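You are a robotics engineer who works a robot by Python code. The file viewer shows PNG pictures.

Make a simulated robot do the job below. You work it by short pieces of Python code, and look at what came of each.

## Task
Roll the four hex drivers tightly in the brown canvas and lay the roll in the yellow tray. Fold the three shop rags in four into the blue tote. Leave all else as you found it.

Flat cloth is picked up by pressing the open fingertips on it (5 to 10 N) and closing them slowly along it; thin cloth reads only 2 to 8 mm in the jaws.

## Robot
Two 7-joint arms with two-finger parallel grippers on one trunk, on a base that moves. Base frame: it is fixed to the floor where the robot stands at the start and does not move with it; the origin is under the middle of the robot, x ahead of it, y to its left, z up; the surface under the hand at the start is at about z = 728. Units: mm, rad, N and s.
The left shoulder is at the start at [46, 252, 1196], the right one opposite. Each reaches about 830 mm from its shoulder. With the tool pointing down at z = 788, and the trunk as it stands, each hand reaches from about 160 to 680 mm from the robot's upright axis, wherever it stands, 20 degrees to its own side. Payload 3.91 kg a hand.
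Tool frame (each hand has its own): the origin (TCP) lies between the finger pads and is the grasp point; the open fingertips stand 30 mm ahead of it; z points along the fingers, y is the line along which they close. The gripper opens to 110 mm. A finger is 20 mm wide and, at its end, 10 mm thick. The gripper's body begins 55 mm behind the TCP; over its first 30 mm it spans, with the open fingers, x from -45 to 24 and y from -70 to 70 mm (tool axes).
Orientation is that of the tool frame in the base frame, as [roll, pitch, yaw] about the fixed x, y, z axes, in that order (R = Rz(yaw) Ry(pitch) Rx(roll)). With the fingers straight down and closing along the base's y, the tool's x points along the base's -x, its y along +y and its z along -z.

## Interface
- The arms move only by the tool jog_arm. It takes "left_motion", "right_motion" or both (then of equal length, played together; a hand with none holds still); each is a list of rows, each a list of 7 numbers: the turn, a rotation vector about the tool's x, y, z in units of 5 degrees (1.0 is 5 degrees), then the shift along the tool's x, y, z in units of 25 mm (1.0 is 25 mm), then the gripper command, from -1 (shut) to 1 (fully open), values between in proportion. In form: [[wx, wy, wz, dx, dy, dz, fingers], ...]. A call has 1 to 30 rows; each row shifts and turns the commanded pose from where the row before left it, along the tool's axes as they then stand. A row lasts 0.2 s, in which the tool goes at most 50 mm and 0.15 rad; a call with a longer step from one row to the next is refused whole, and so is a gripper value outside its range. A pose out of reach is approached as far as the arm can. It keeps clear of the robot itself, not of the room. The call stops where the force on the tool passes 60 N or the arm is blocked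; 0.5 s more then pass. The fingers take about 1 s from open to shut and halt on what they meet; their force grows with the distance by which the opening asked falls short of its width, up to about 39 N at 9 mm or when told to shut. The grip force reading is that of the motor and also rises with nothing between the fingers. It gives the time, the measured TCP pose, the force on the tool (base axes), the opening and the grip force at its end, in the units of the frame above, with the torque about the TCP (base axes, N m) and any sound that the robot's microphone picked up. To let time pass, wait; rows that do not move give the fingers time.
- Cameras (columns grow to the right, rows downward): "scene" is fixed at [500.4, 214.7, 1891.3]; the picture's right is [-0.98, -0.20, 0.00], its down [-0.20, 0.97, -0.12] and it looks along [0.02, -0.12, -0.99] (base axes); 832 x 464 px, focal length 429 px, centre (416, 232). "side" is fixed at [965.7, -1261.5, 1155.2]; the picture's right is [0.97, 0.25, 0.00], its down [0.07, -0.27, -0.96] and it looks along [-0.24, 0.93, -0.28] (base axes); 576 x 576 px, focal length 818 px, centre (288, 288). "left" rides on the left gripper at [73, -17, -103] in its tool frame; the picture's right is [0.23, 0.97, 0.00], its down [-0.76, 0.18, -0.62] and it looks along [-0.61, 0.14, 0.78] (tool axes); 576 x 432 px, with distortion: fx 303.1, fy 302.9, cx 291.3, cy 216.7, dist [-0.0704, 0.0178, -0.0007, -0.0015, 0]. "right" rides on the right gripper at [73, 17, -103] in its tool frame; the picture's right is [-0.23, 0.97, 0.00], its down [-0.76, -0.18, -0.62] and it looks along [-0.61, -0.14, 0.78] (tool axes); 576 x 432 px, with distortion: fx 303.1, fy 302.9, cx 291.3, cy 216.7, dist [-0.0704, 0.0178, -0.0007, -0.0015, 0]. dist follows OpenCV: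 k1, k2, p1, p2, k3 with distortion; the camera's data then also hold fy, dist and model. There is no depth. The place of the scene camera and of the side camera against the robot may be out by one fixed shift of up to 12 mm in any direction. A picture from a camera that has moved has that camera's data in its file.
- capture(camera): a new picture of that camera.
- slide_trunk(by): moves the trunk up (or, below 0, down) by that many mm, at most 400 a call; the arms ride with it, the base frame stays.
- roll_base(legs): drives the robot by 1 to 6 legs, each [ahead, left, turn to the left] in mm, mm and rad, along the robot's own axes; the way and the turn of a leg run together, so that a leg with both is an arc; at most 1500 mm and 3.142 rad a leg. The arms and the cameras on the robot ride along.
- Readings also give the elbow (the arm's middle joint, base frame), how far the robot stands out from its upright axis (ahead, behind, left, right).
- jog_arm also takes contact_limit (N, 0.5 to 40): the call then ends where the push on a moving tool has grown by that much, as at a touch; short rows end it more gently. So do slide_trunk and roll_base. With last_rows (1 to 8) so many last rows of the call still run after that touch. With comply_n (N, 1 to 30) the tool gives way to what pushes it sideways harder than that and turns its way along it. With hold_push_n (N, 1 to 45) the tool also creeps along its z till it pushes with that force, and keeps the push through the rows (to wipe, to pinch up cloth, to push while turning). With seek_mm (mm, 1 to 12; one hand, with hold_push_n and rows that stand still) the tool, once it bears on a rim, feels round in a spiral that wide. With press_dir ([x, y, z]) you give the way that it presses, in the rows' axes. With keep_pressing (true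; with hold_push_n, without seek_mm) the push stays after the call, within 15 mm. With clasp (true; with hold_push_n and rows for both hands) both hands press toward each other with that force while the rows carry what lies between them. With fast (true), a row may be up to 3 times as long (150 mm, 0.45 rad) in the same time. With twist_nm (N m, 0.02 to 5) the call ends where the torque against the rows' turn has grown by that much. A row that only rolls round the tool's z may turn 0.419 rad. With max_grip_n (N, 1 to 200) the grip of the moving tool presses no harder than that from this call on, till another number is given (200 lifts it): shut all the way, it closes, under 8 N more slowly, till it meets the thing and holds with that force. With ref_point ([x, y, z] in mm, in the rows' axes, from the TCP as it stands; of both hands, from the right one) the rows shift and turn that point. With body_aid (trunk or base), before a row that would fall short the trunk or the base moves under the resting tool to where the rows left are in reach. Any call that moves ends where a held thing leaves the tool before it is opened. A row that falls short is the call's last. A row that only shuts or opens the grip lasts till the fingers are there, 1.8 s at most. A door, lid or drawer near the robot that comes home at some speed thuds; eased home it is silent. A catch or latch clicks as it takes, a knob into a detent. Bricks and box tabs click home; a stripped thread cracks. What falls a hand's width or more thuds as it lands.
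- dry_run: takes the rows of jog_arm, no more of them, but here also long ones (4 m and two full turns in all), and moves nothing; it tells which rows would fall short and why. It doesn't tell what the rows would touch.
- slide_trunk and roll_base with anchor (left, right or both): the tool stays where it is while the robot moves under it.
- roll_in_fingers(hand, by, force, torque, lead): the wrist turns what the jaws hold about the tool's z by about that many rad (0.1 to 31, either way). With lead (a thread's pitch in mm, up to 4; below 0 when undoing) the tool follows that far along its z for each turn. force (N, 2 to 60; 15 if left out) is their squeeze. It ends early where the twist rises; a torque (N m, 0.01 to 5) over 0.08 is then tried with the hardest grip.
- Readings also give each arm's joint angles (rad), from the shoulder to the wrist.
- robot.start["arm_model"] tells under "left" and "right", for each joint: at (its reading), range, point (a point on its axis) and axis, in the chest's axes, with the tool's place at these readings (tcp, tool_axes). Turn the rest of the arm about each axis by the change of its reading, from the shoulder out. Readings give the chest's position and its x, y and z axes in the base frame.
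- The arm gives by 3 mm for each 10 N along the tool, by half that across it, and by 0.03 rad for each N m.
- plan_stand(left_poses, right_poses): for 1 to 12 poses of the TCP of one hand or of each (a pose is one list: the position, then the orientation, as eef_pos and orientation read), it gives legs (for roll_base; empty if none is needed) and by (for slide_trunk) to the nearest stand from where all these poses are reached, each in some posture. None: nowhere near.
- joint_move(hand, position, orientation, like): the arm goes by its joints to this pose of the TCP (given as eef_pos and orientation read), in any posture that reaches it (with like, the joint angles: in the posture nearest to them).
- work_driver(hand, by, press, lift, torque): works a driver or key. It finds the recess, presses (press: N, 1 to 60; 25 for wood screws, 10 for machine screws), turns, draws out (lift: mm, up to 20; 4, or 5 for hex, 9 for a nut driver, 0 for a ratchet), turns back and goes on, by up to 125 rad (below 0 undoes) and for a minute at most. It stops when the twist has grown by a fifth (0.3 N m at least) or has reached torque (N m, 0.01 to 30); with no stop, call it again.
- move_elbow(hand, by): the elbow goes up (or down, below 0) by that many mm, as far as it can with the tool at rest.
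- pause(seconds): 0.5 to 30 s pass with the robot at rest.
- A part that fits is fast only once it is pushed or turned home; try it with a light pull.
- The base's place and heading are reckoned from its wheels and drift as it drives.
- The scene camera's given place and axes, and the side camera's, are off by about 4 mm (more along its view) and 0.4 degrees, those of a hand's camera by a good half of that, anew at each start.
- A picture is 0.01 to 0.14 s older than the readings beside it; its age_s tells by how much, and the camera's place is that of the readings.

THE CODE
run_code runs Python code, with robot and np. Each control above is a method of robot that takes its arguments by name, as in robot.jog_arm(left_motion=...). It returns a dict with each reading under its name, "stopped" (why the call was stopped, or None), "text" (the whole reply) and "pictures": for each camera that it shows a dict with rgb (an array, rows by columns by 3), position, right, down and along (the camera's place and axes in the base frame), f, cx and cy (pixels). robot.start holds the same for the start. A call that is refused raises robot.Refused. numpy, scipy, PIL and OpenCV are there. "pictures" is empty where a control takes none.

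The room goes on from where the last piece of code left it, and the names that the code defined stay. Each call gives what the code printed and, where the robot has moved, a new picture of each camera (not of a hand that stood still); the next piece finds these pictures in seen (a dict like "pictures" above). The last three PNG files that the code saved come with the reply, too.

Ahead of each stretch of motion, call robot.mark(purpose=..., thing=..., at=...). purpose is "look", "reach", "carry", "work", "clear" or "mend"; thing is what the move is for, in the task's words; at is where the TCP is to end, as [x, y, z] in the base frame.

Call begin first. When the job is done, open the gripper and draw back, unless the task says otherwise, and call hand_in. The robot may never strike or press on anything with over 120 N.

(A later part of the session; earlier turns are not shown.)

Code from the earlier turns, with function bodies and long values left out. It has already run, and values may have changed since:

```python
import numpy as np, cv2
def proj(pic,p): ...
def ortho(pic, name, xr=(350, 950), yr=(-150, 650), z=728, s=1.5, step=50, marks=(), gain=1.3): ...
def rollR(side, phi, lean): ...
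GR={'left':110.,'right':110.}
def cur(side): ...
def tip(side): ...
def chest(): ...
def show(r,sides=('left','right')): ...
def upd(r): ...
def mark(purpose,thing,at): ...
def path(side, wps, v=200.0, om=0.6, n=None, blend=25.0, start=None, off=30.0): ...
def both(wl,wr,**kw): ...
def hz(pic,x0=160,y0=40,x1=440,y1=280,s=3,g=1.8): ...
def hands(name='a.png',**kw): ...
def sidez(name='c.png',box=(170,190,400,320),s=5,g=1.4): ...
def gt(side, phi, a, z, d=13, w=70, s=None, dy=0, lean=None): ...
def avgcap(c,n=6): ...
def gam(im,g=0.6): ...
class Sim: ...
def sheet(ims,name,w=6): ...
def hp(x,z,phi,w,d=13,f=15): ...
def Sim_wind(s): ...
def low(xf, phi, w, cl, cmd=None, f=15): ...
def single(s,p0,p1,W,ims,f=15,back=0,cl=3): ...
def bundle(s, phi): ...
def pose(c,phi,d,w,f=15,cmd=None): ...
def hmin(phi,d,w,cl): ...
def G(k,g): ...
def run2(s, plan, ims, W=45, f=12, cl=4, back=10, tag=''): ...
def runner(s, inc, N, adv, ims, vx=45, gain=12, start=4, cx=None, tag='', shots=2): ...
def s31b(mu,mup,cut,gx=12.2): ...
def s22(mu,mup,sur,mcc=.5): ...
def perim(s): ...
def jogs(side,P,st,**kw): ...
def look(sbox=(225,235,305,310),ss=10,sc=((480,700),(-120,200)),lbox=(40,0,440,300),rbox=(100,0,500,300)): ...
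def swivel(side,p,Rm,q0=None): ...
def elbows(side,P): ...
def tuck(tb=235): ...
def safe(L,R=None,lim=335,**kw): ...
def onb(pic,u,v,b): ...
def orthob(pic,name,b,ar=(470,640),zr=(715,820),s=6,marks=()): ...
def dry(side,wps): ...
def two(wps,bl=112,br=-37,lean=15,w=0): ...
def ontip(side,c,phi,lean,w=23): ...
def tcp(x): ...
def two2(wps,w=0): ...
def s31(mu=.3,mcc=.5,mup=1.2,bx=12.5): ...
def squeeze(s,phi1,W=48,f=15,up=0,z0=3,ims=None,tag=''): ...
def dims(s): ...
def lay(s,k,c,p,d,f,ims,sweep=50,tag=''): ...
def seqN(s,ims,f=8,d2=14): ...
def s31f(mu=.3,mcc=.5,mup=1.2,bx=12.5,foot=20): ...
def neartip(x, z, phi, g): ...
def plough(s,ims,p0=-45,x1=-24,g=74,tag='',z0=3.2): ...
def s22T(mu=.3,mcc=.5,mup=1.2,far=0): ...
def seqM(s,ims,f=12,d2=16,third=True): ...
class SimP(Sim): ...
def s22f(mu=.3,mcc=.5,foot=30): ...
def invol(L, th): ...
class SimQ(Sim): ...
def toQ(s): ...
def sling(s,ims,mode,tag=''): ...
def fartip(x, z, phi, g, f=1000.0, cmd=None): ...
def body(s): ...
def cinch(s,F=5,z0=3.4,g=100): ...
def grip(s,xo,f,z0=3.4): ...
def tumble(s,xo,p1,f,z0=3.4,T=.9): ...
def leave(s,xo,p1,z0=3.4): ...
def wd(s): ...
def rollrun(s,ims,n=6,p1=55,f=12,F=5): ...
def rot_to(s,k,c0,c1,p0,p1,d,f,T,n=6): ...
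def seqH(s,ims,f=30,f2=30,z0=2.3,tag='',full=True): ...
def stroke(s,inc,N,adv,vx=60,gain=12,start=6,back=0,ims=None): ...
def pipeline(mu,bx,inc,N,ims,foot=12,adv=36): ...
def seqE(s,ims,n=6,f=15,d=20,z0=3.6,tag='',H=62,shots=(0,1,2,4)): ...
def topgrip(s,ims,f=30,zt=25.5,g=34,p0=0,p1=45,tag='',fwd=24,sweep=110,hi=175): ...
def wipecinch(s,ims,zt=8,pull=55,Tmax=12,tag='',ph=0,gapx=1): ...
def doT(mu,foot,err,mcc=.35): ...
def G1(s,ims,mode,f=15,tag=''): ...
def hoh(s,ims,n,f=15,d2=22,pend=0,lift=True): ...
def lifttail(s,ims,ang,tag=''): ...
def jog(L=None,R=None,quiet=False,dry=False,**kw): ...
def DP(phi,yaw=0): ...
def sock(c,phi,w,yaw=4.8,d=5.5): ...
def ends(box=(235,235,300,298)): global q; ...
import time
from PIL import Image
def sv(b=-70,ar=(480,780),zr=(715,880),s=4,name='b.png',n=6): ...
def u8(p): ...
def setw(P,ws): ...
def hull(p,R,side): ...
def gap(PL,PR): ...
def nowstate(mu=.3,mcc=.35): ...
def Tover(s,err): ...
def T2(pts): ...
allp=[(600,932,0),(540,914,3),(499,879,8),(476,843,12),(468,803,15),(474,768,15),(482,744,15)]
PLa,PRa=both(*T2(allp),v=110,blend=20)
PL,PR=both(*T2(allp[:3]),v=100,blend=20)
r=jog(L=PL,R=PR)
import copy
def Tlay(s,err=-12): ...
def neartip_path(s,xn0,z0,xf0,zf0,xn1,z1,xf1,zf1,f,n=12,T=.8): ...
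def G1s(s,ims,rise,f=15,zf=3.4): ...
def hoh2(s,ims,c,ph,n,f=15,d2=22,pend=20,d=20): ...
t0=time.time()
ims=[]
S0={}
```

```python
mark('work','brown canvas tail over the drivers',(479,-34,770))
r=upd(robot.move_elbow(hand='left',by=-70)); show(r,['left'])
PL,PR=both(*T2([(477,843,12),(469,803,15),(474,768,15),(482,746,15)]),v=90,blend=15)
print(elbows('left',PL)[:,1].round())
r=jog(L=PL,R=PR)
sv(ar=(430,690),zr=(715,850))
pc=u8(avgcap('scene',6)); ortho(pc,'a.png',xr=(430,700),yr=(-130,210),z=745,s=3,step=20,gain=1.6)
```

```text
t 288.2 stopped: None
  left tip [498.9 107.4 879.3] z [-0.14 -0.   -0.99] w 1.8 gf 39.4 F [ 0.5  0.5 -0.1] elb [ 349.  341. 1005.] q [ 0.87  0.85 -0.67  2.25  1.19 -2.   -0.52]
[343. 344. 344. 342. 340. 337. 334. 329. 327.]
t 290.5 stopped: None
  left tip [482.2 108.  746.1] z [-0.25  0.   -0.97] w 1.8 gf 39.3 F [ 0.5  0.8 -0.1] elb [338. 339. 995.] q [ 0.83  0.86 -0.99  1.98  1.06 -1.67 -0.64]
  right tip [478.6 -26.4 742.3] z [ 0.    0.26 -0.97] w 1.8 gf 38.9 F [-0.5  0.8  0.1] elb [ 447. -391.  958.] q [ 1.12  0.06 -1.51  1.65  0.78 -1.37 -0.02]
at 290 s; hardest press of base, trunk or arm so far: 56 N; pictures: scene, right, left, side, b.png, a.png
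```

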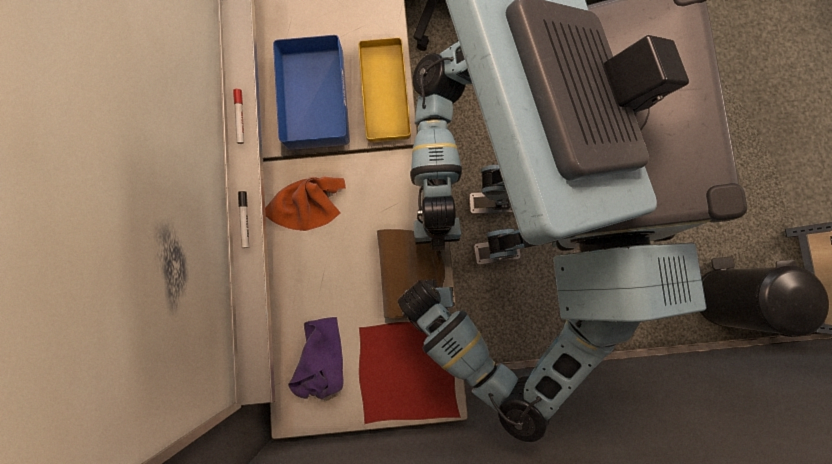

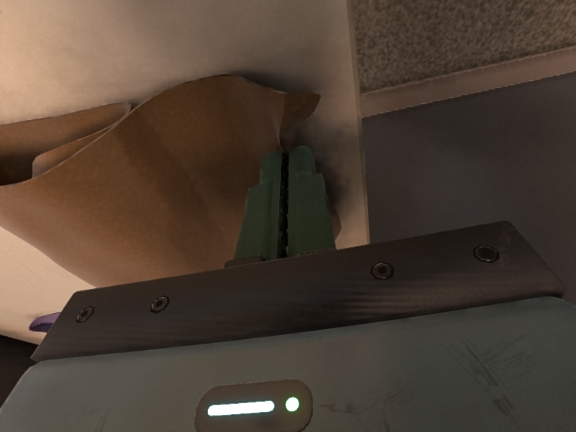

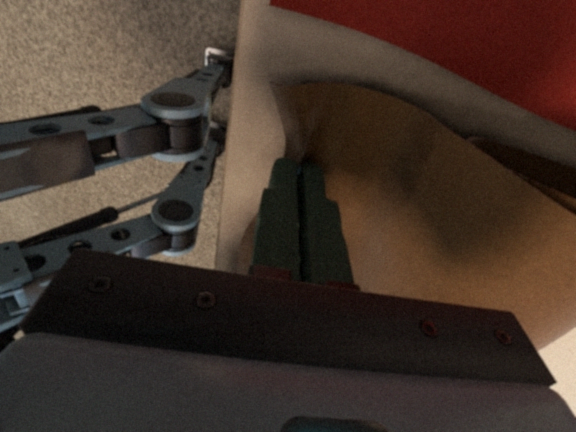

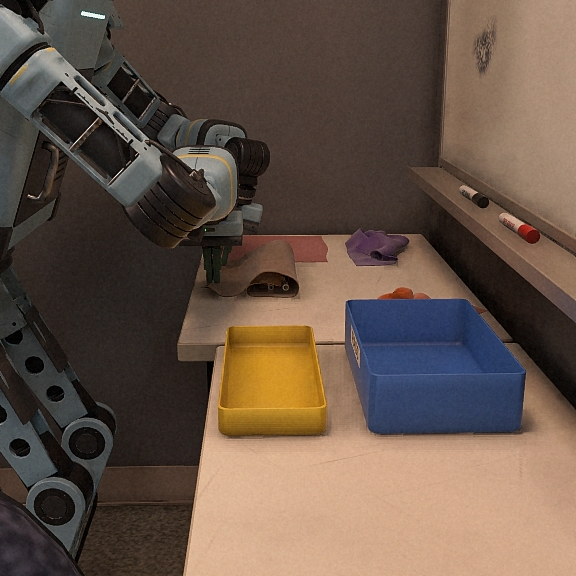

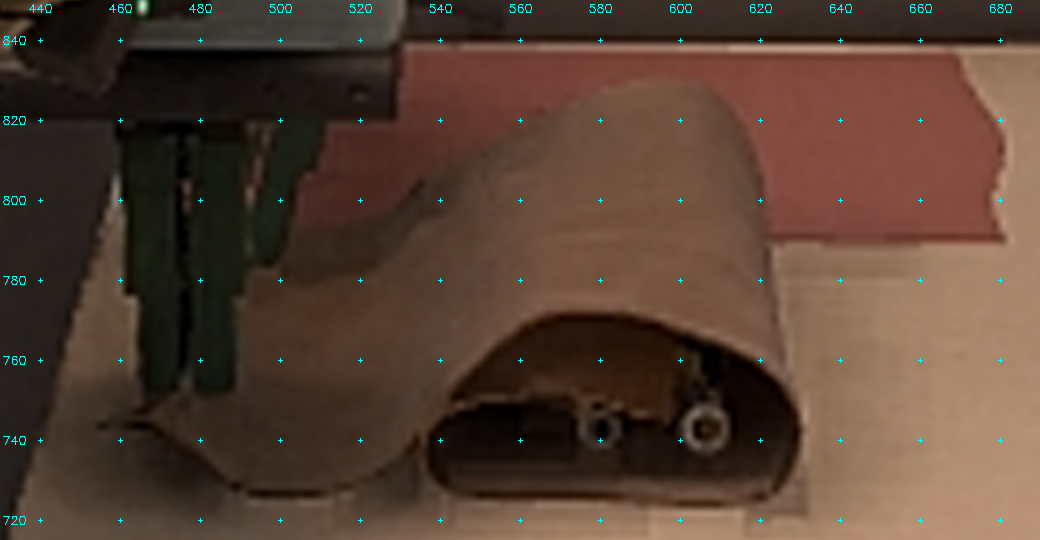

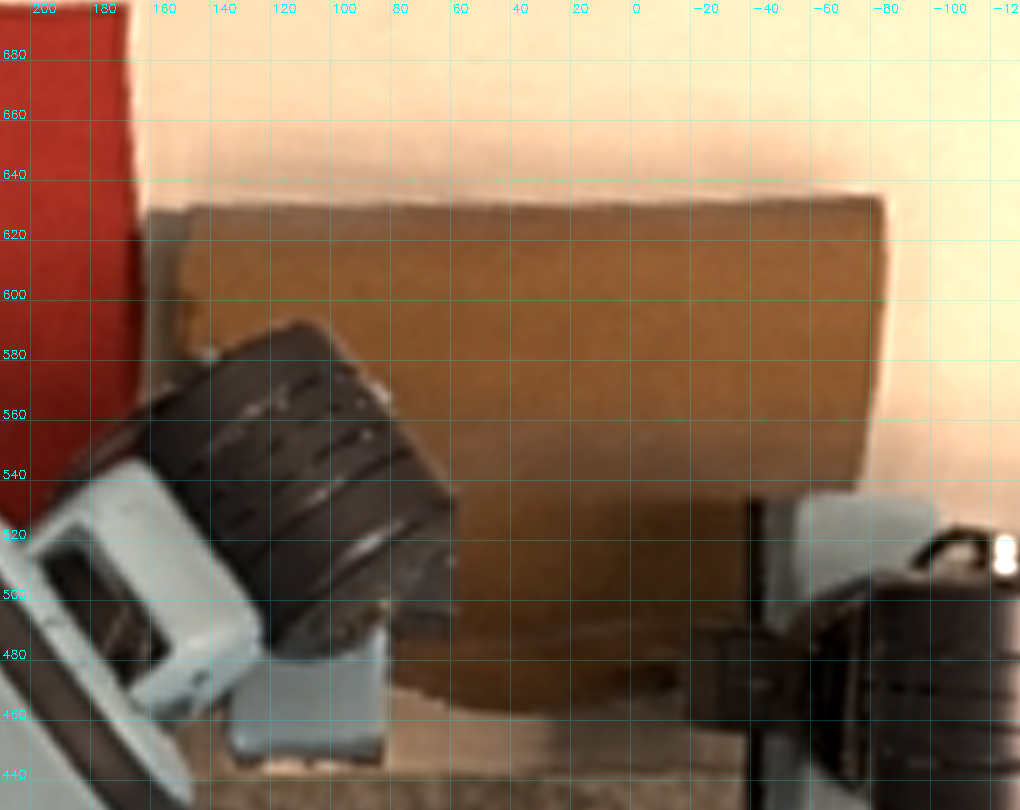

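```python
BC=42.;LL=12;LR=22
def gL(phi,a,z,d,w,s=15): return gt('left',phi,a,z,d=d,w=w,s=s,lean=LL)
def gR(phi,a,z,d,w,s=15): return gt('right',phi,a,z,d=d,w=w,s=s,lean=LR)
print(gL(0,581.3,752,20,104)[0],gR(-45,575,800,-85,94,30)[0])
tl,tr=tip('left'),tip('right');Rl,Rr=cur('left')[1],cur('right')[1]
dn=np.array([-2,0,-5.])
PL=setw(path('left',[(tl+dn,Rl,0)],n=1),0);PR=setw(path('right',[(tr+dn,Rr,0)],n=1),0)
PL+=setw(PL[-1:]*2,24);PR+=setw(PR[-1:]*2,24)
GR0=dict(GR)
GR['left']=24;GR['right']=24
wl=[(tl+np.array([-9,0,8.]),Rl,26),(tl+np.array([5,-2,55.]),rollR('left',12,3),50),gL(0,581.3,752,-48,104)]
wr=[(tr+np.array([-9,0,8.]),Rr,26),(tr+np.array([-5,0,55.]),rollR('right',-12,17),50),gR(-45,575,800,-85,94,30)]
A=path('left',wl,v=130,om=0.6,blend=15,start=PL[-1][:2],n=11);B=path('right',wr,v=130,om=0.6,blend=15,start=PR[-1][:2],n=11)
GR.update(GR0)
PL+=A;PR+=B
print(elbows('left',PL)[:,1].round(),gap(PL,PR))
# the later grips, as a test only
seqL=[gL(0,581.3,752,20,104),gL(0,588,752,20,50),gL(10,585,775,20,50),gL(45,575,800,20,50)]
A2=path('left',seqL,v=200,om=0.7,start=PL[-1][:2],n=9);B2=PR[-1:]*9
B3=path('right',[gR(-45,575,800,-45,94),gR(-45,575,800,24,94)],start=PR[-1][:2],n=4);A3=A2[-1:]*4
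print(elbows('left',PL+A2)[-9:,1].round(),gap(A2+A3,B2+B3))
r=jog(L=PL+A2+A3,R=PR+B2+B3,dry=True)
```

```text
[584.          56.34176618 735.93704799] [519.27247077 -19.84156044 855.72752923]
[339. 339. 339. 342. 347. 351. 354. 353. 350. 346. 342. 338. 333. 331.] [68. 68. 68. 68. 70. 72. 73. 72. 69. 69. 68. 68. 62. 58.]
[326. 314. 304. 295. 284. 271. 257. 242. 239.] [51. 46. 48. 42. 41. 46. 54. 63. 67. 60. 28. 19.  8.]
dry 27 every row is in reach
at 290 s; hardest press of base, trunk or arm so far: 56 N; pictures: scene, side
```

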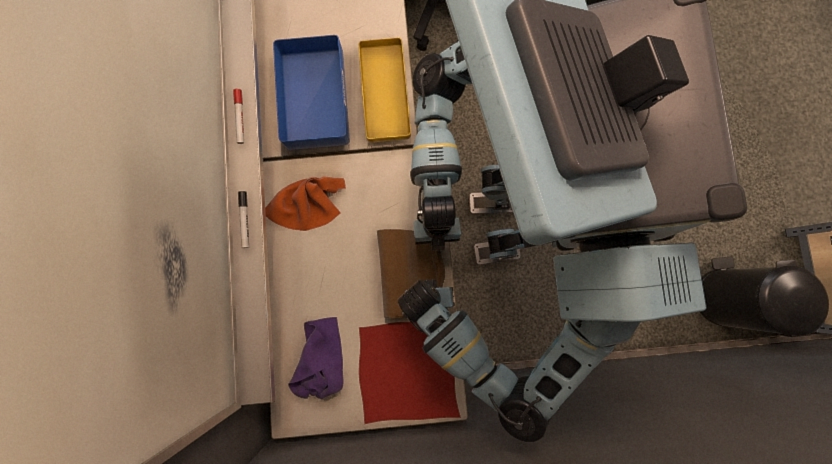

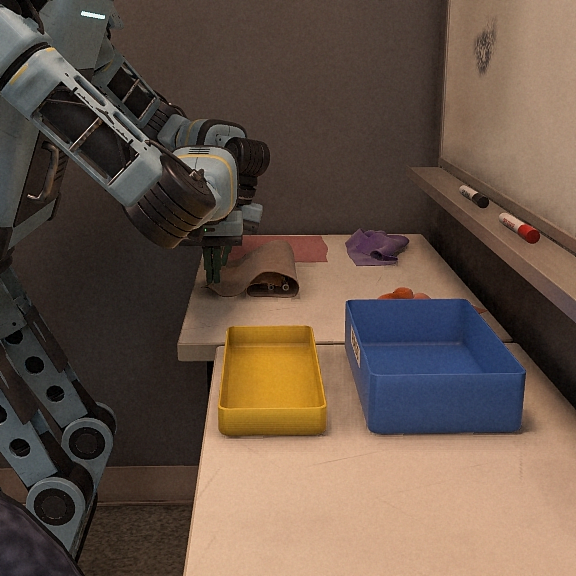

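```python
mark('reach','brown canvas roll',(584,77,832))
r=jog(L=PL,R=PR)
sv(ar=(430,690),zr=(715,880))
pc=u8(avgcap('scene',6)); ortho(pc,'a.png',xr=(430,700),yr=(-130,210),z=745,s=3,step=20,gain=1.6)
```

```text
t 294.0 stopped: None
  left tip [584.4  70.6 801.8] z [-0.01 -0.21 -0.98] w 104.3 gf 0.1 F [ 0.6  0.2 -0.1] elb [ 363.  330. 1001.] q [ 0.93  0.82 -0.86  1.94  1.1  -1.52 -0.72]
  right tip [519.8 -20.  855.6] z [ 0.65  0.37 -0.66] w 93.9 gf 0.0 F [-0.3  0.3  0.1] elb [ 478. -393.  990.] q [ 1.28  0.07 -1.75  2.02  0.05 -1.55  0.22]
at 294 s; hardest press of base, trunk or arm so far: 56 N; pictures: scene, right, left, side, b.png, a.png
```

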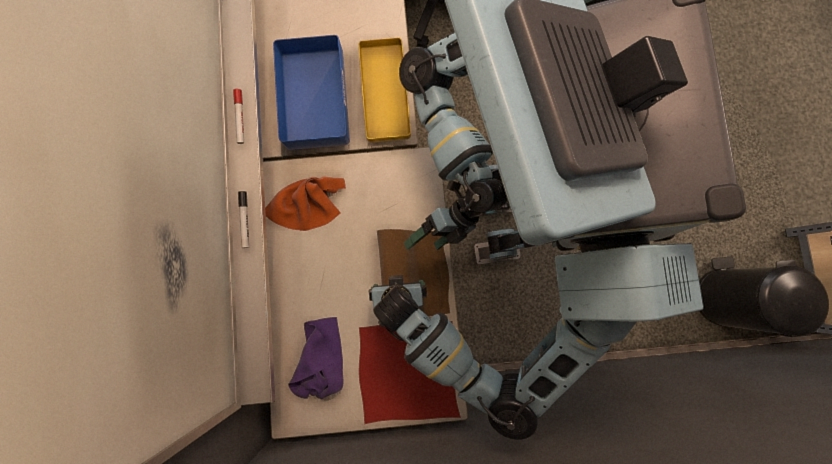

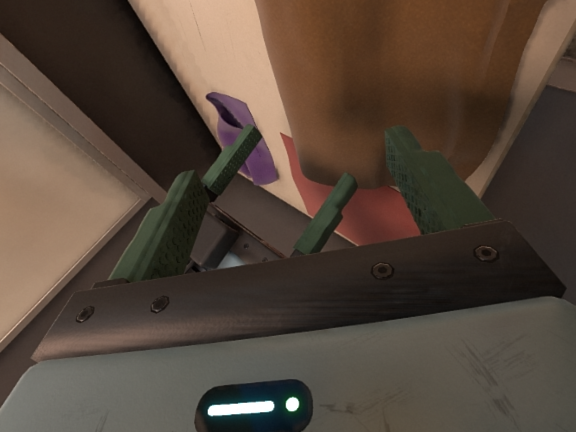

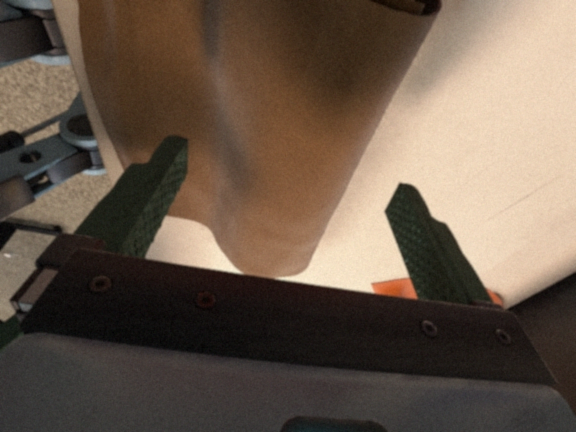

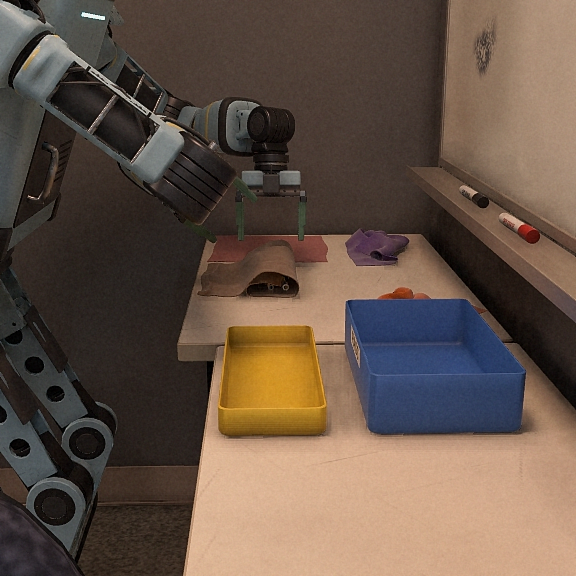

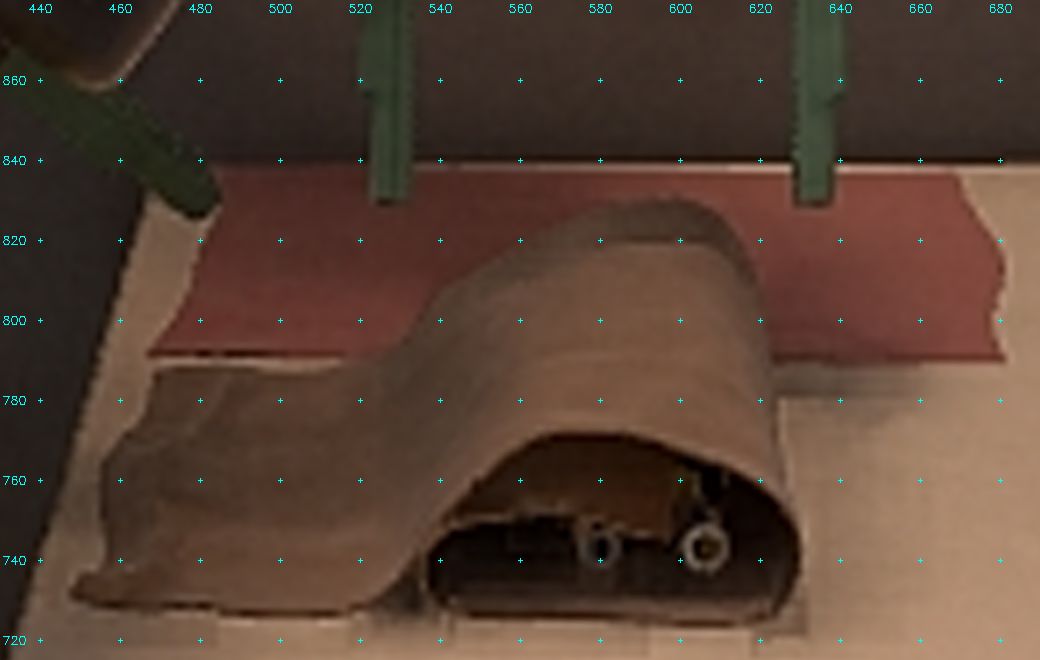

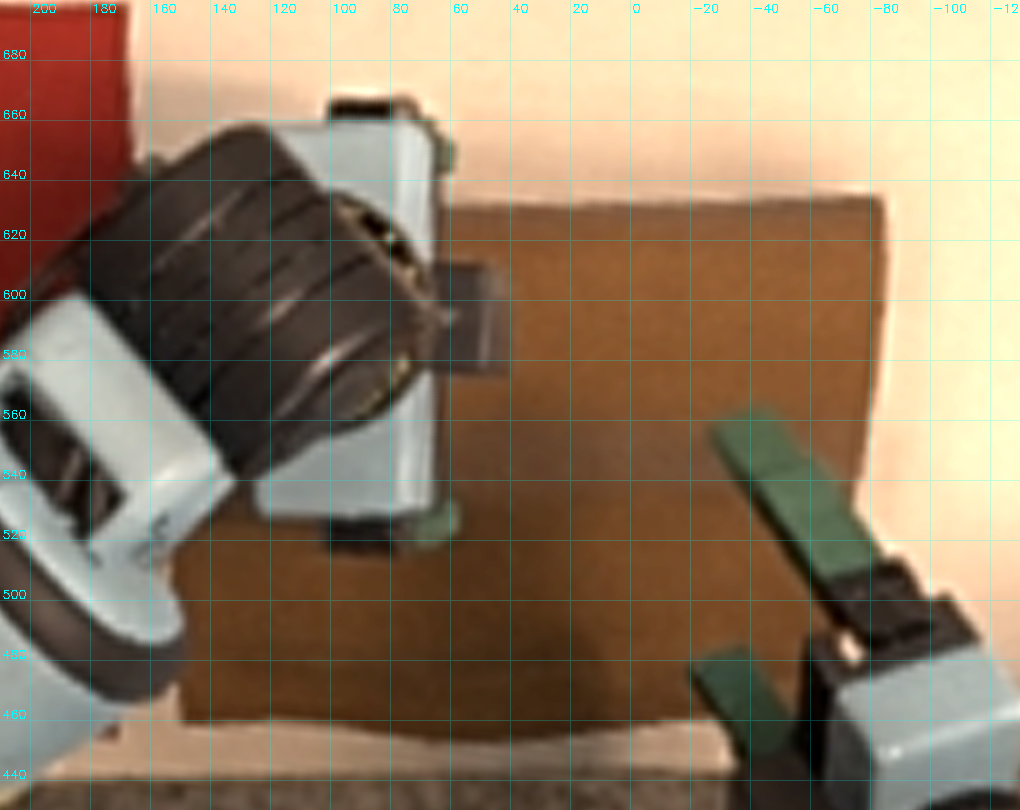

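```python
mark('reach','brown canvas roll',(590,62,766))
P=setw(path('left',[gL(0,581.3,752.5,20,104)],v=80),104)
r=jog(L=P,quiet=True); print(r['left_ft_force'])
sv(ar=(430,690),zr=(715,880),name='c.png')
```

```text
[-0.1, 0.9, 0.5]
at 295 s; hardest press of base, trunk or arm so far: 56 N; pictures: scene, left, side, c.png
```

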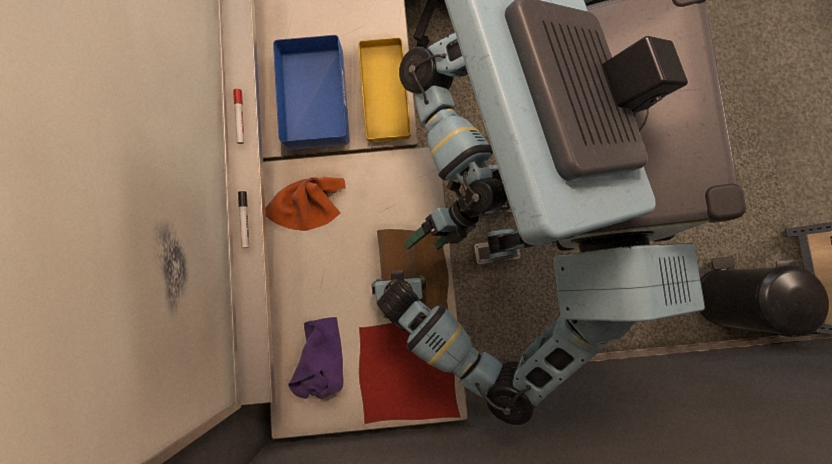

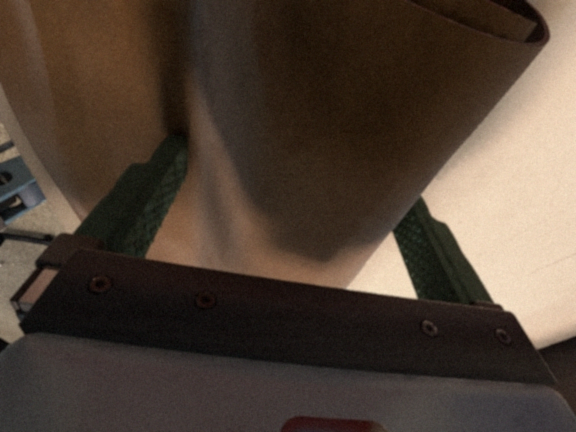

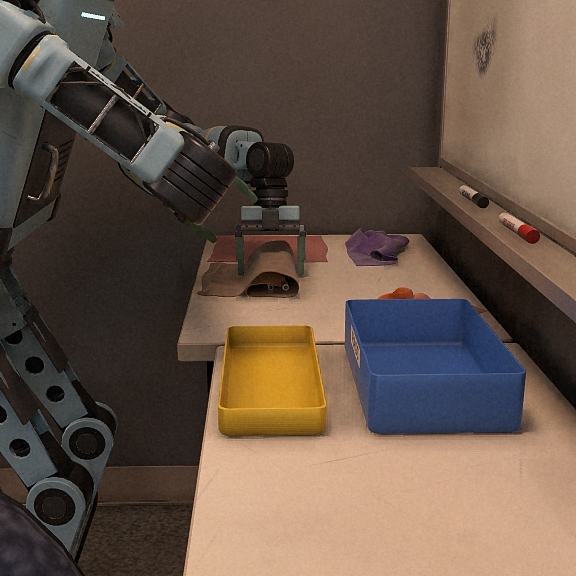

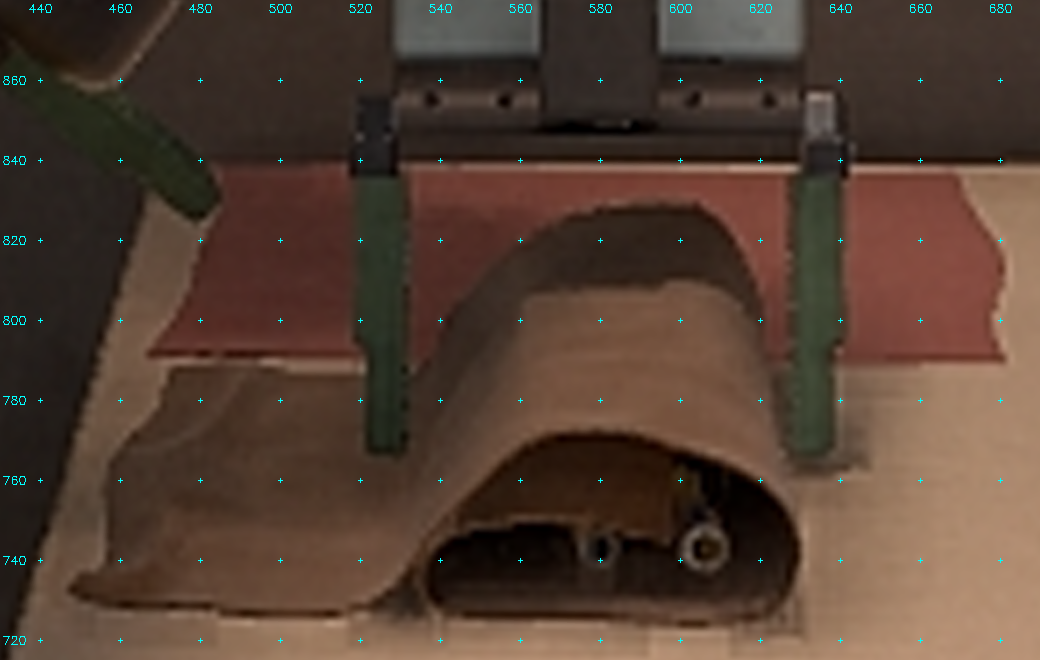

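```python
mark('work','brown canvas roll',(590,62,766))
p0,R0=cur('left')
P=[(p0+np.array([da,0,0]),R0,w_) for da,w_ in ((1,96),(2,88),(3.2,80),(4.4,72),(5.5,64),(6,57),(6,50),(6,0))]
r=jog(L=P,max_grip_n=15)
sv(ar=(430,690),zr=(715,880))
pc=u8(avgcap('scene',6)); ortho(pc,'a.png',xr=(430,700),yr=(-130,210),z=745,s=3,step=20,gain=1.6)
```

```text
t 303.8 stopped: None
  left tip [590.4  56.5 737.6] z [ 0.01 -0.21 -0.98] w 49.1 gf 13.2 F [1.1 0.1 2.9] elb [360. 309. 976.] q [ 0.87  0.74 -0.92  1.8   0.99 -1.4  -0.77]
at 304 s; hardest press of base, trunk or arm so far: 56 N; pictures: scene, left, side, b.png, a.png
```

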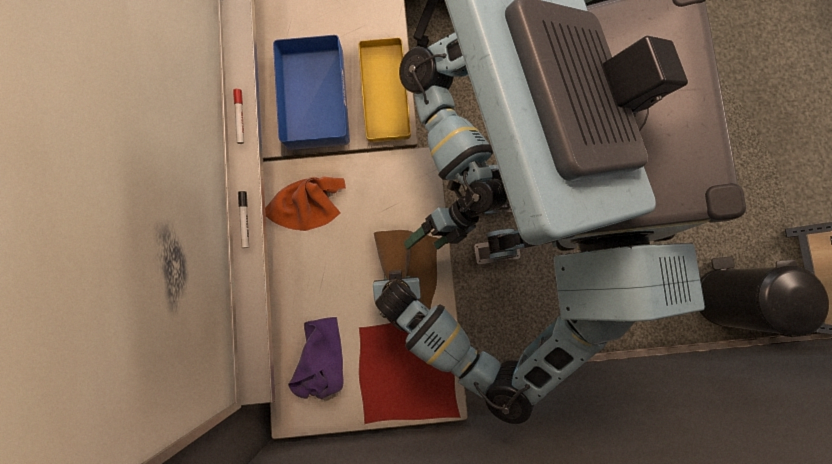

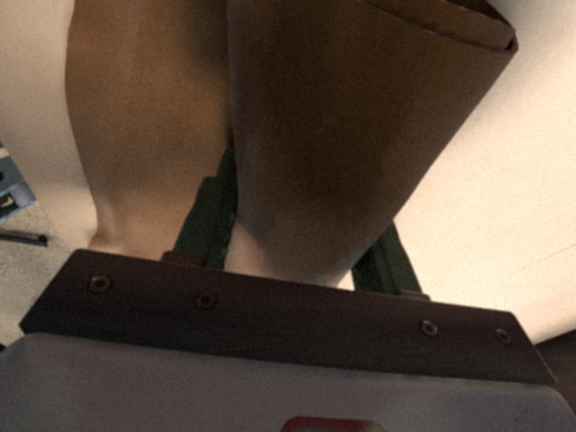

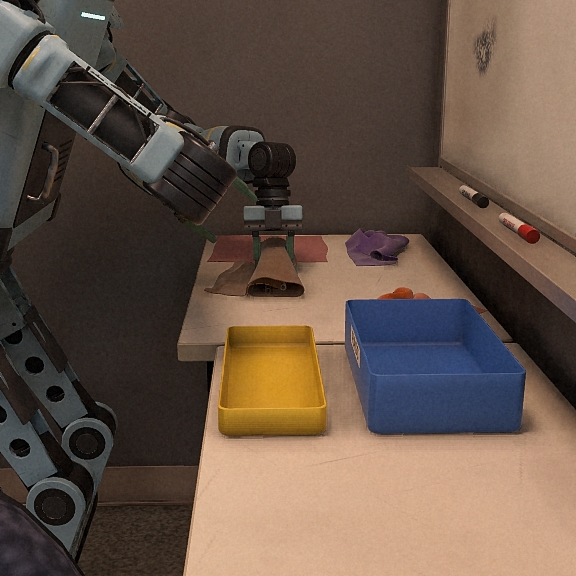

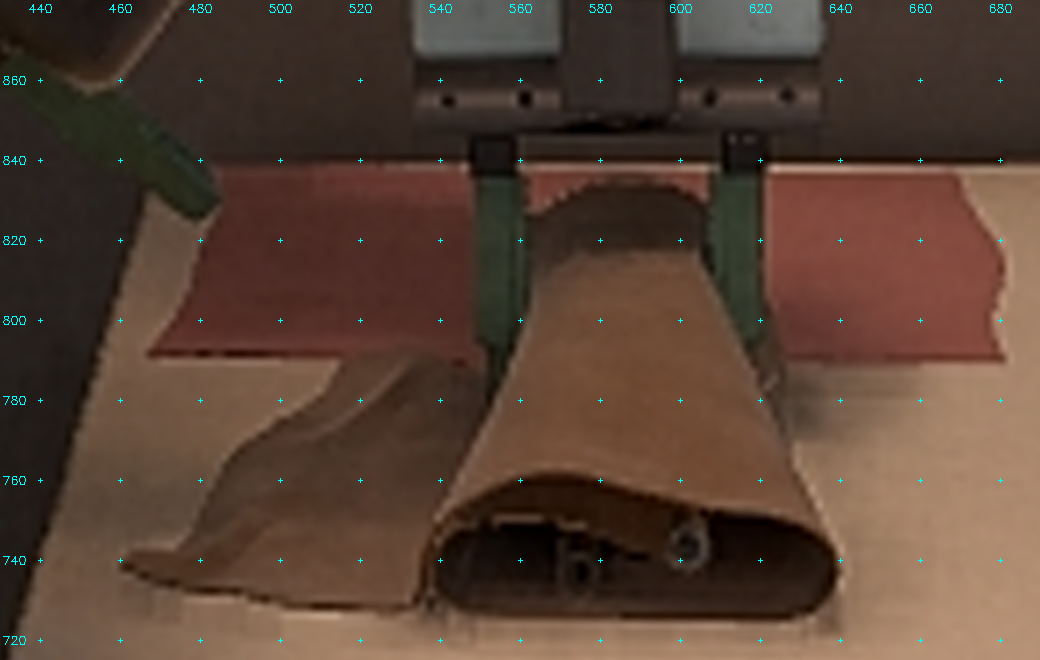

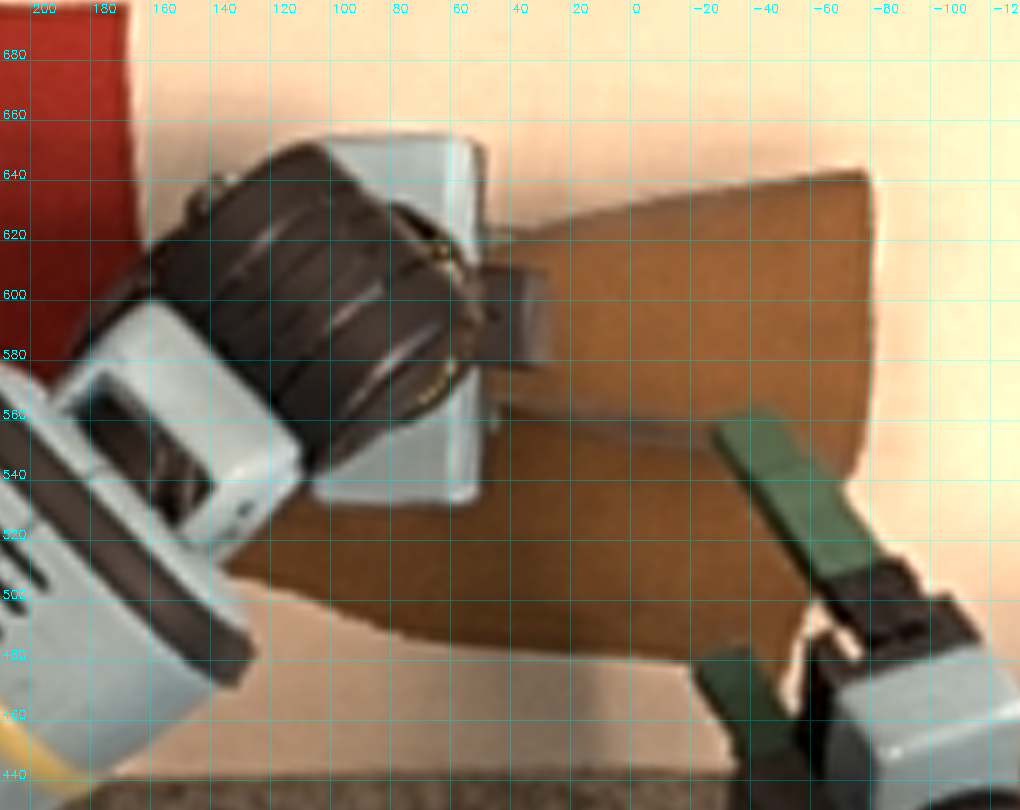

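```python
def cinch2(s,c,ims,pull,op=5,f=15):
    w=s.H[0,3]+op;s.go(.25,A=(c.real,c.imag,0,w,f))
    i=int(np.argmin(abs(s.x[80:]-complex(c.real-60,1))))+80;p=s.x[i]
    s.pull(i,[complex(p.real-pull,1.2)],v=80);T=s.T;s.pin=None;s.go(.15);ims.append(s.img(c.real,f'cinch T{T:.1f}'))
    s.go(.35,A=(c.real,c.imag,0,0,f))
t0=time.time();ims=[];S1={}
for mu,mcc in ((.3,.35),(.15,.2),(.2,.5)):
    s=nowstate(mu,mcc);Tlay(s,-32);c,ph=G1s(s,ims,0);S1[mu]=(copy.deepcopy(s),c)
    q=copy.deepcopy(s);hoh2(q,[],c,ph,2);ims.append(q.img(q.c.real.mean(),'no cinch '+dims(q)))
    q=copy.deepcopy(s);cinch2(q,c,ims,42);hoh2(q,ims,c,ph,2)
    print(mu,dims(q),round(time.time()-t0))
sheet(ims,'a.png',5)
```

```text
0.3 75x51 P205 41
0.15 76x50 P213 69
0.2 71x51 P215 94
at 304 s; hardest press of base, trunk or arm so far: 56 N; pictures: a.png
```

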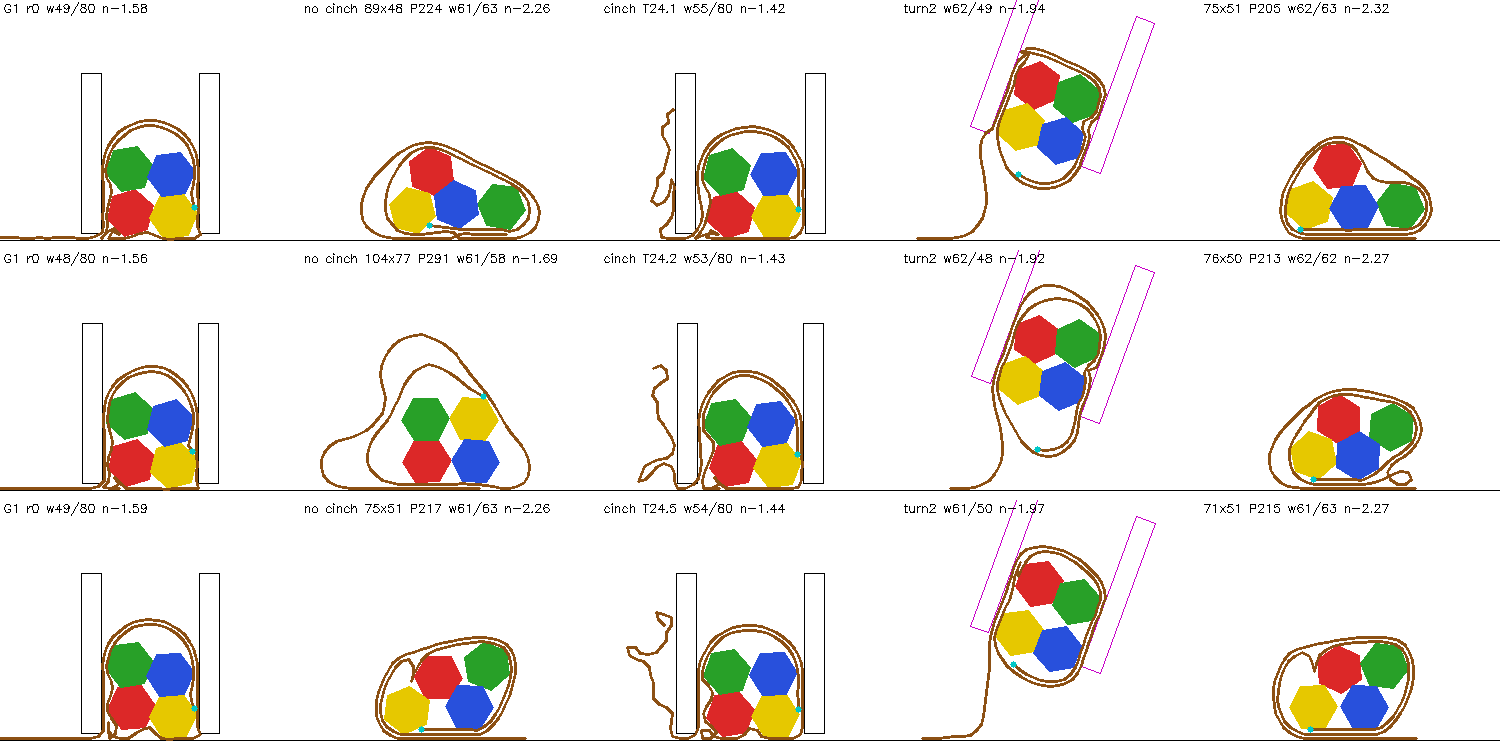

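```python
def cinch3(s,c,ims,pull,op=10,up=10,f=15):
    w=s.H[0,3]+op;s.go(.25,A=(c.real,c.imag,0,w,f));s.go(.2,A=(c.real,c.imag+up,0,w,f))
    i=int(np.argmin(abs(s.x[80:]-complex(c.real-60,1))))+80;p=s.x[i];Ts=[]
    for m in range(1,int(pull/4)+1):
        s.pull(i,[complex(p.real-4*m,1.2)],v=80);Ts.append(round(s.T,1))
        if s.T>3: break
    s.pin=None;s.go(.15);ims.append(s.img(c.real,f'cinch {4*m}'));print(Ts)
    s.go(.2,A=(c.real,c.imag,0,w,f));s.go(.35,A=(c.real,c.imag,0,0,f));ims.append(s.img(c.real,'regrip'))
t0=time.time();ims=[]
for mu in S1:
  for op,up in ((10,8),(14,22)):
    s,c=S1[mu];q=copy.deepcopy(s);cinch3(q,c,ims,52,op,up);hoh2(q,[],c,0,2);ims.append(q.img(q.c.real.mean(),dims(q)))
    print(mu,dims(q),round(time.time()-t0))
sheet(ims,'a.png',6)
```

```text
[np.float64(1.3), np.float64(4.0)]
0.3 72x50 P204 13
[np.float64(0.4), np.float64(0.2), np.float64(0.1), np.float64(0.2), np.float64(0.2), np.float64(0.4), np.float64(0.3), np.float64(0.3), np.float64(0.2), np.float64(0.4), np.float64(0.4), np.float64(0.3), np.float64(0.3)]
0.3 106x48 P255 32
[np.float64(0.3), np.float64(0.4), np.float64(1.9), np.float64(4.5)]
0.15 101x34 P236 46
[np.float64(0.3), np.float64(0.3), np.float64(0.1), np.float64(0.1), np.float64(0.1), np.float64(0.1), np.float64(0.5), np.float64(0.4), np.float64(0.4), np.float64(0.5), np.float64(0.4), np.float64(0.3), np.float64(0.2)]
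0.15 141x81 P368 60
[np.float64(0.3), np.float64(0.3), np.float64(0.4), np.float64(2.6), np.float64(5.3)]
0.2 74x52 P203 79
[np.float64(0.3), np.float64(0.3), np.float64(0.1), np.float64(0.2), np.float64(0.1), np.float64(0.2), np.float64(0.3), np.float64(0.3), np.float64(0.4), np.float64(0.4), np.float64(0.5), np.float64(0.3), np.float64(0.3)]
0.2 76x50 P210 97
at 304 s; hardest press of base, trunk or arm so far: 56 N; pictures: a.png
```

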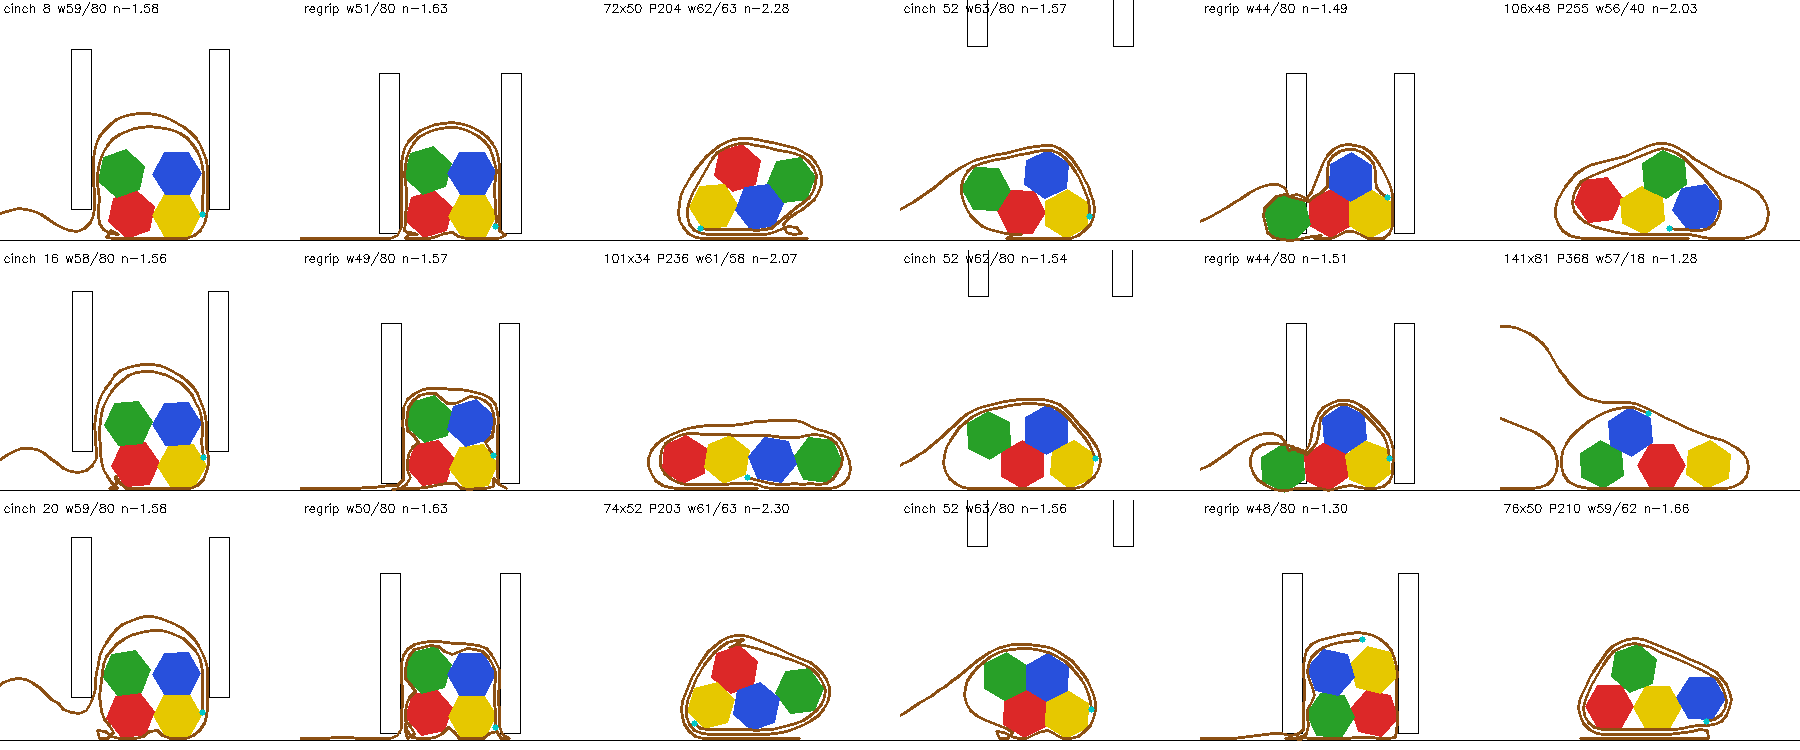

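```python
def stop(s): s.Hv[:]=0
def pulltail(s,c,pull,x0=-52,Tm=5):
    stop(s);i=int(np.argmin(abs(s.x[80:]-complex(c.real+x0,1))))+80;p=s.x[i];Ts=[]
    for m in range(1,int(pull/4)+1):
        s.pull(i,[complex(p.real-4*m,1.2)],v=80);Ts.append(float(round(s.T,1)))
        if s.T>Tm: break
    s.pin=None;s.go(.1);return Ts
def tailx(s): return s.x[-1].real
t0=time.time();ims=[];S2={}
for mu in S1:
    s,c=S1[mu];x=c.real
    # l: pads open 8, raised to just under the top drivers' middle, pull the tail
    q=copy.deepcopy(s);w=q.H[0,3]+9;q.go(.25,A=(x,3.4,0,w,15));q.go(.3,A=(x,25,0,w,15));stop(q);ims.append(q.img(x,'up'))
    Ts=pulltail(q,c,52);ims.append(q.img(x,f'pull {len(Ts)*4} T{max(Ts)}'))
    q.go(.4,A=(x,3.4,0,w,15));q.go(.35,A=(x,3.4,0,0,15));stop(q);ims.append(q.img(x,'regrip'));S2[mu,'l']=q
    # b: near pad wipes down
    q=copy.deepcopy(s);w=q.H[0,3]+22;q.go(.25,A=(x,3.4,0,w,15));q.go(.3,A=(x,30,0,w,15));q.go(.2,A=(x+10,30,0,w,15));ims.append(q.img(x,'b up'))
    q.go(.5,A=(x+11,4,0,w,15));ims.append(q.img(x,'wiped'));neartip_path(q,x+11-w/2,4,x+11+w/2,4,x+11-w/2,3.4,x+11-w/2+52,3.4,15,n=4,T=.3)
    xx=x+11-w/2+26;q.go(.3,A=(xx,3.4,0,0,15));stop(q);ims.append(q.img(x,'regrip'));S2[mu,'b']=q
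    print(mu,Ts,[round(tailx(z)-z.c.real.mean()) for z in (s,S2[mu,'l'],S2[mu,'b'])],round(time.time()-t0))
sheet(ims,'a.png',6)
```

```text
0.3 [2.0, 4.2, 6.3] [-144, -145, -155] 7
0.15 [0.3, 0.3, 0.7, 2.5, 4.6, 6.8] [-142, -151, -152] 13
0.2 [0.3, 0.3, 0.1, 0.5, 2.3, 4.3, 6.5] [-142, -153, -150] 19
at 304 s; hardest press of base, trunk or arm so far: 56 N; pictures: a.png
```

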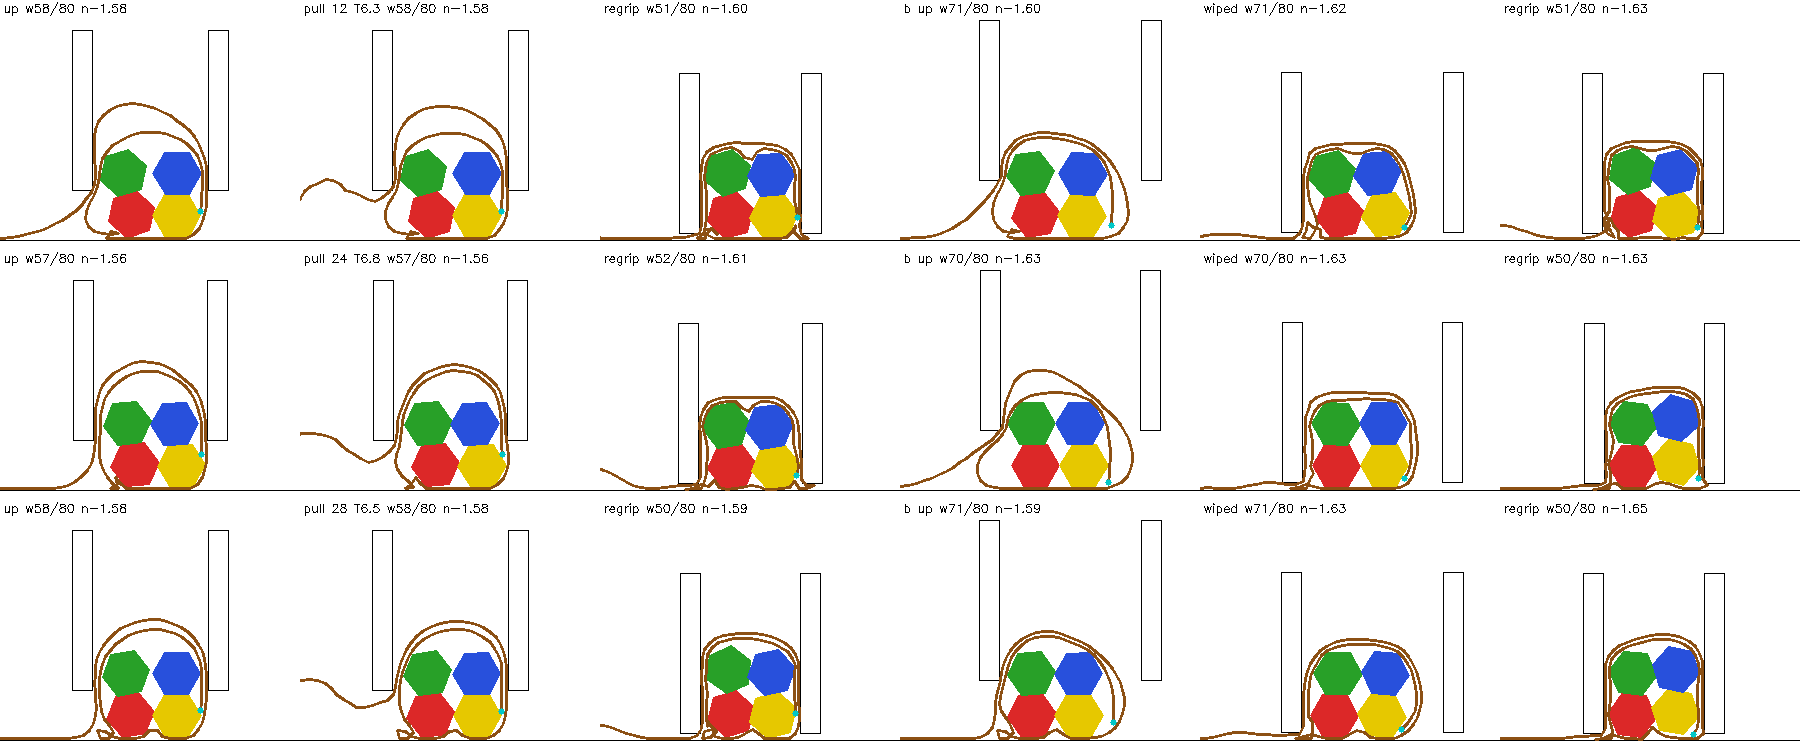

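```python
pr=u8(avgcap('right',6));ps=u8(avgcap('side',10));pl=u8(avgcap('left',4))
import cv2
def drawpts(pic,pts,s,box,col=(0,255,0),g=0.7):
    x0,y0,x1,y1=box
    im=cv2.resize(gam(pic['rgb'],g)[y0:y1,x0:x1],None,fx=s,fy=s,interpolation=cv2.INTER_CUBIC).copy()
    for p,lab in pts:
        u,v=proj(pic,np.array(p,float));q=(int((u+.5-x0)*s),int((v+.5-y0)*s))
        cv2.circle(im,q,2,col,-1)
        if lab: cv2.putText(im,lab,(q[0]+4,q[1]+4),0,0.4,col,1)
    return im
pts=[((587,53,z),str(z)) for z in (770,780,790,800,810)]+[((587,145,z),'L'+str(z)) for z in (760,770,780,790)]
Image.fromarray(drawpts(pr,pts,2,(0,0,576,300))).save('a.png')
Image.fromarray(drawpts(ps,pts,10,(235,220,315,305))).save('b.png')
```

```text
at 304 s; hardest press of base, trunk or arm so far: 56 N; pictures: a.png, b.png
```

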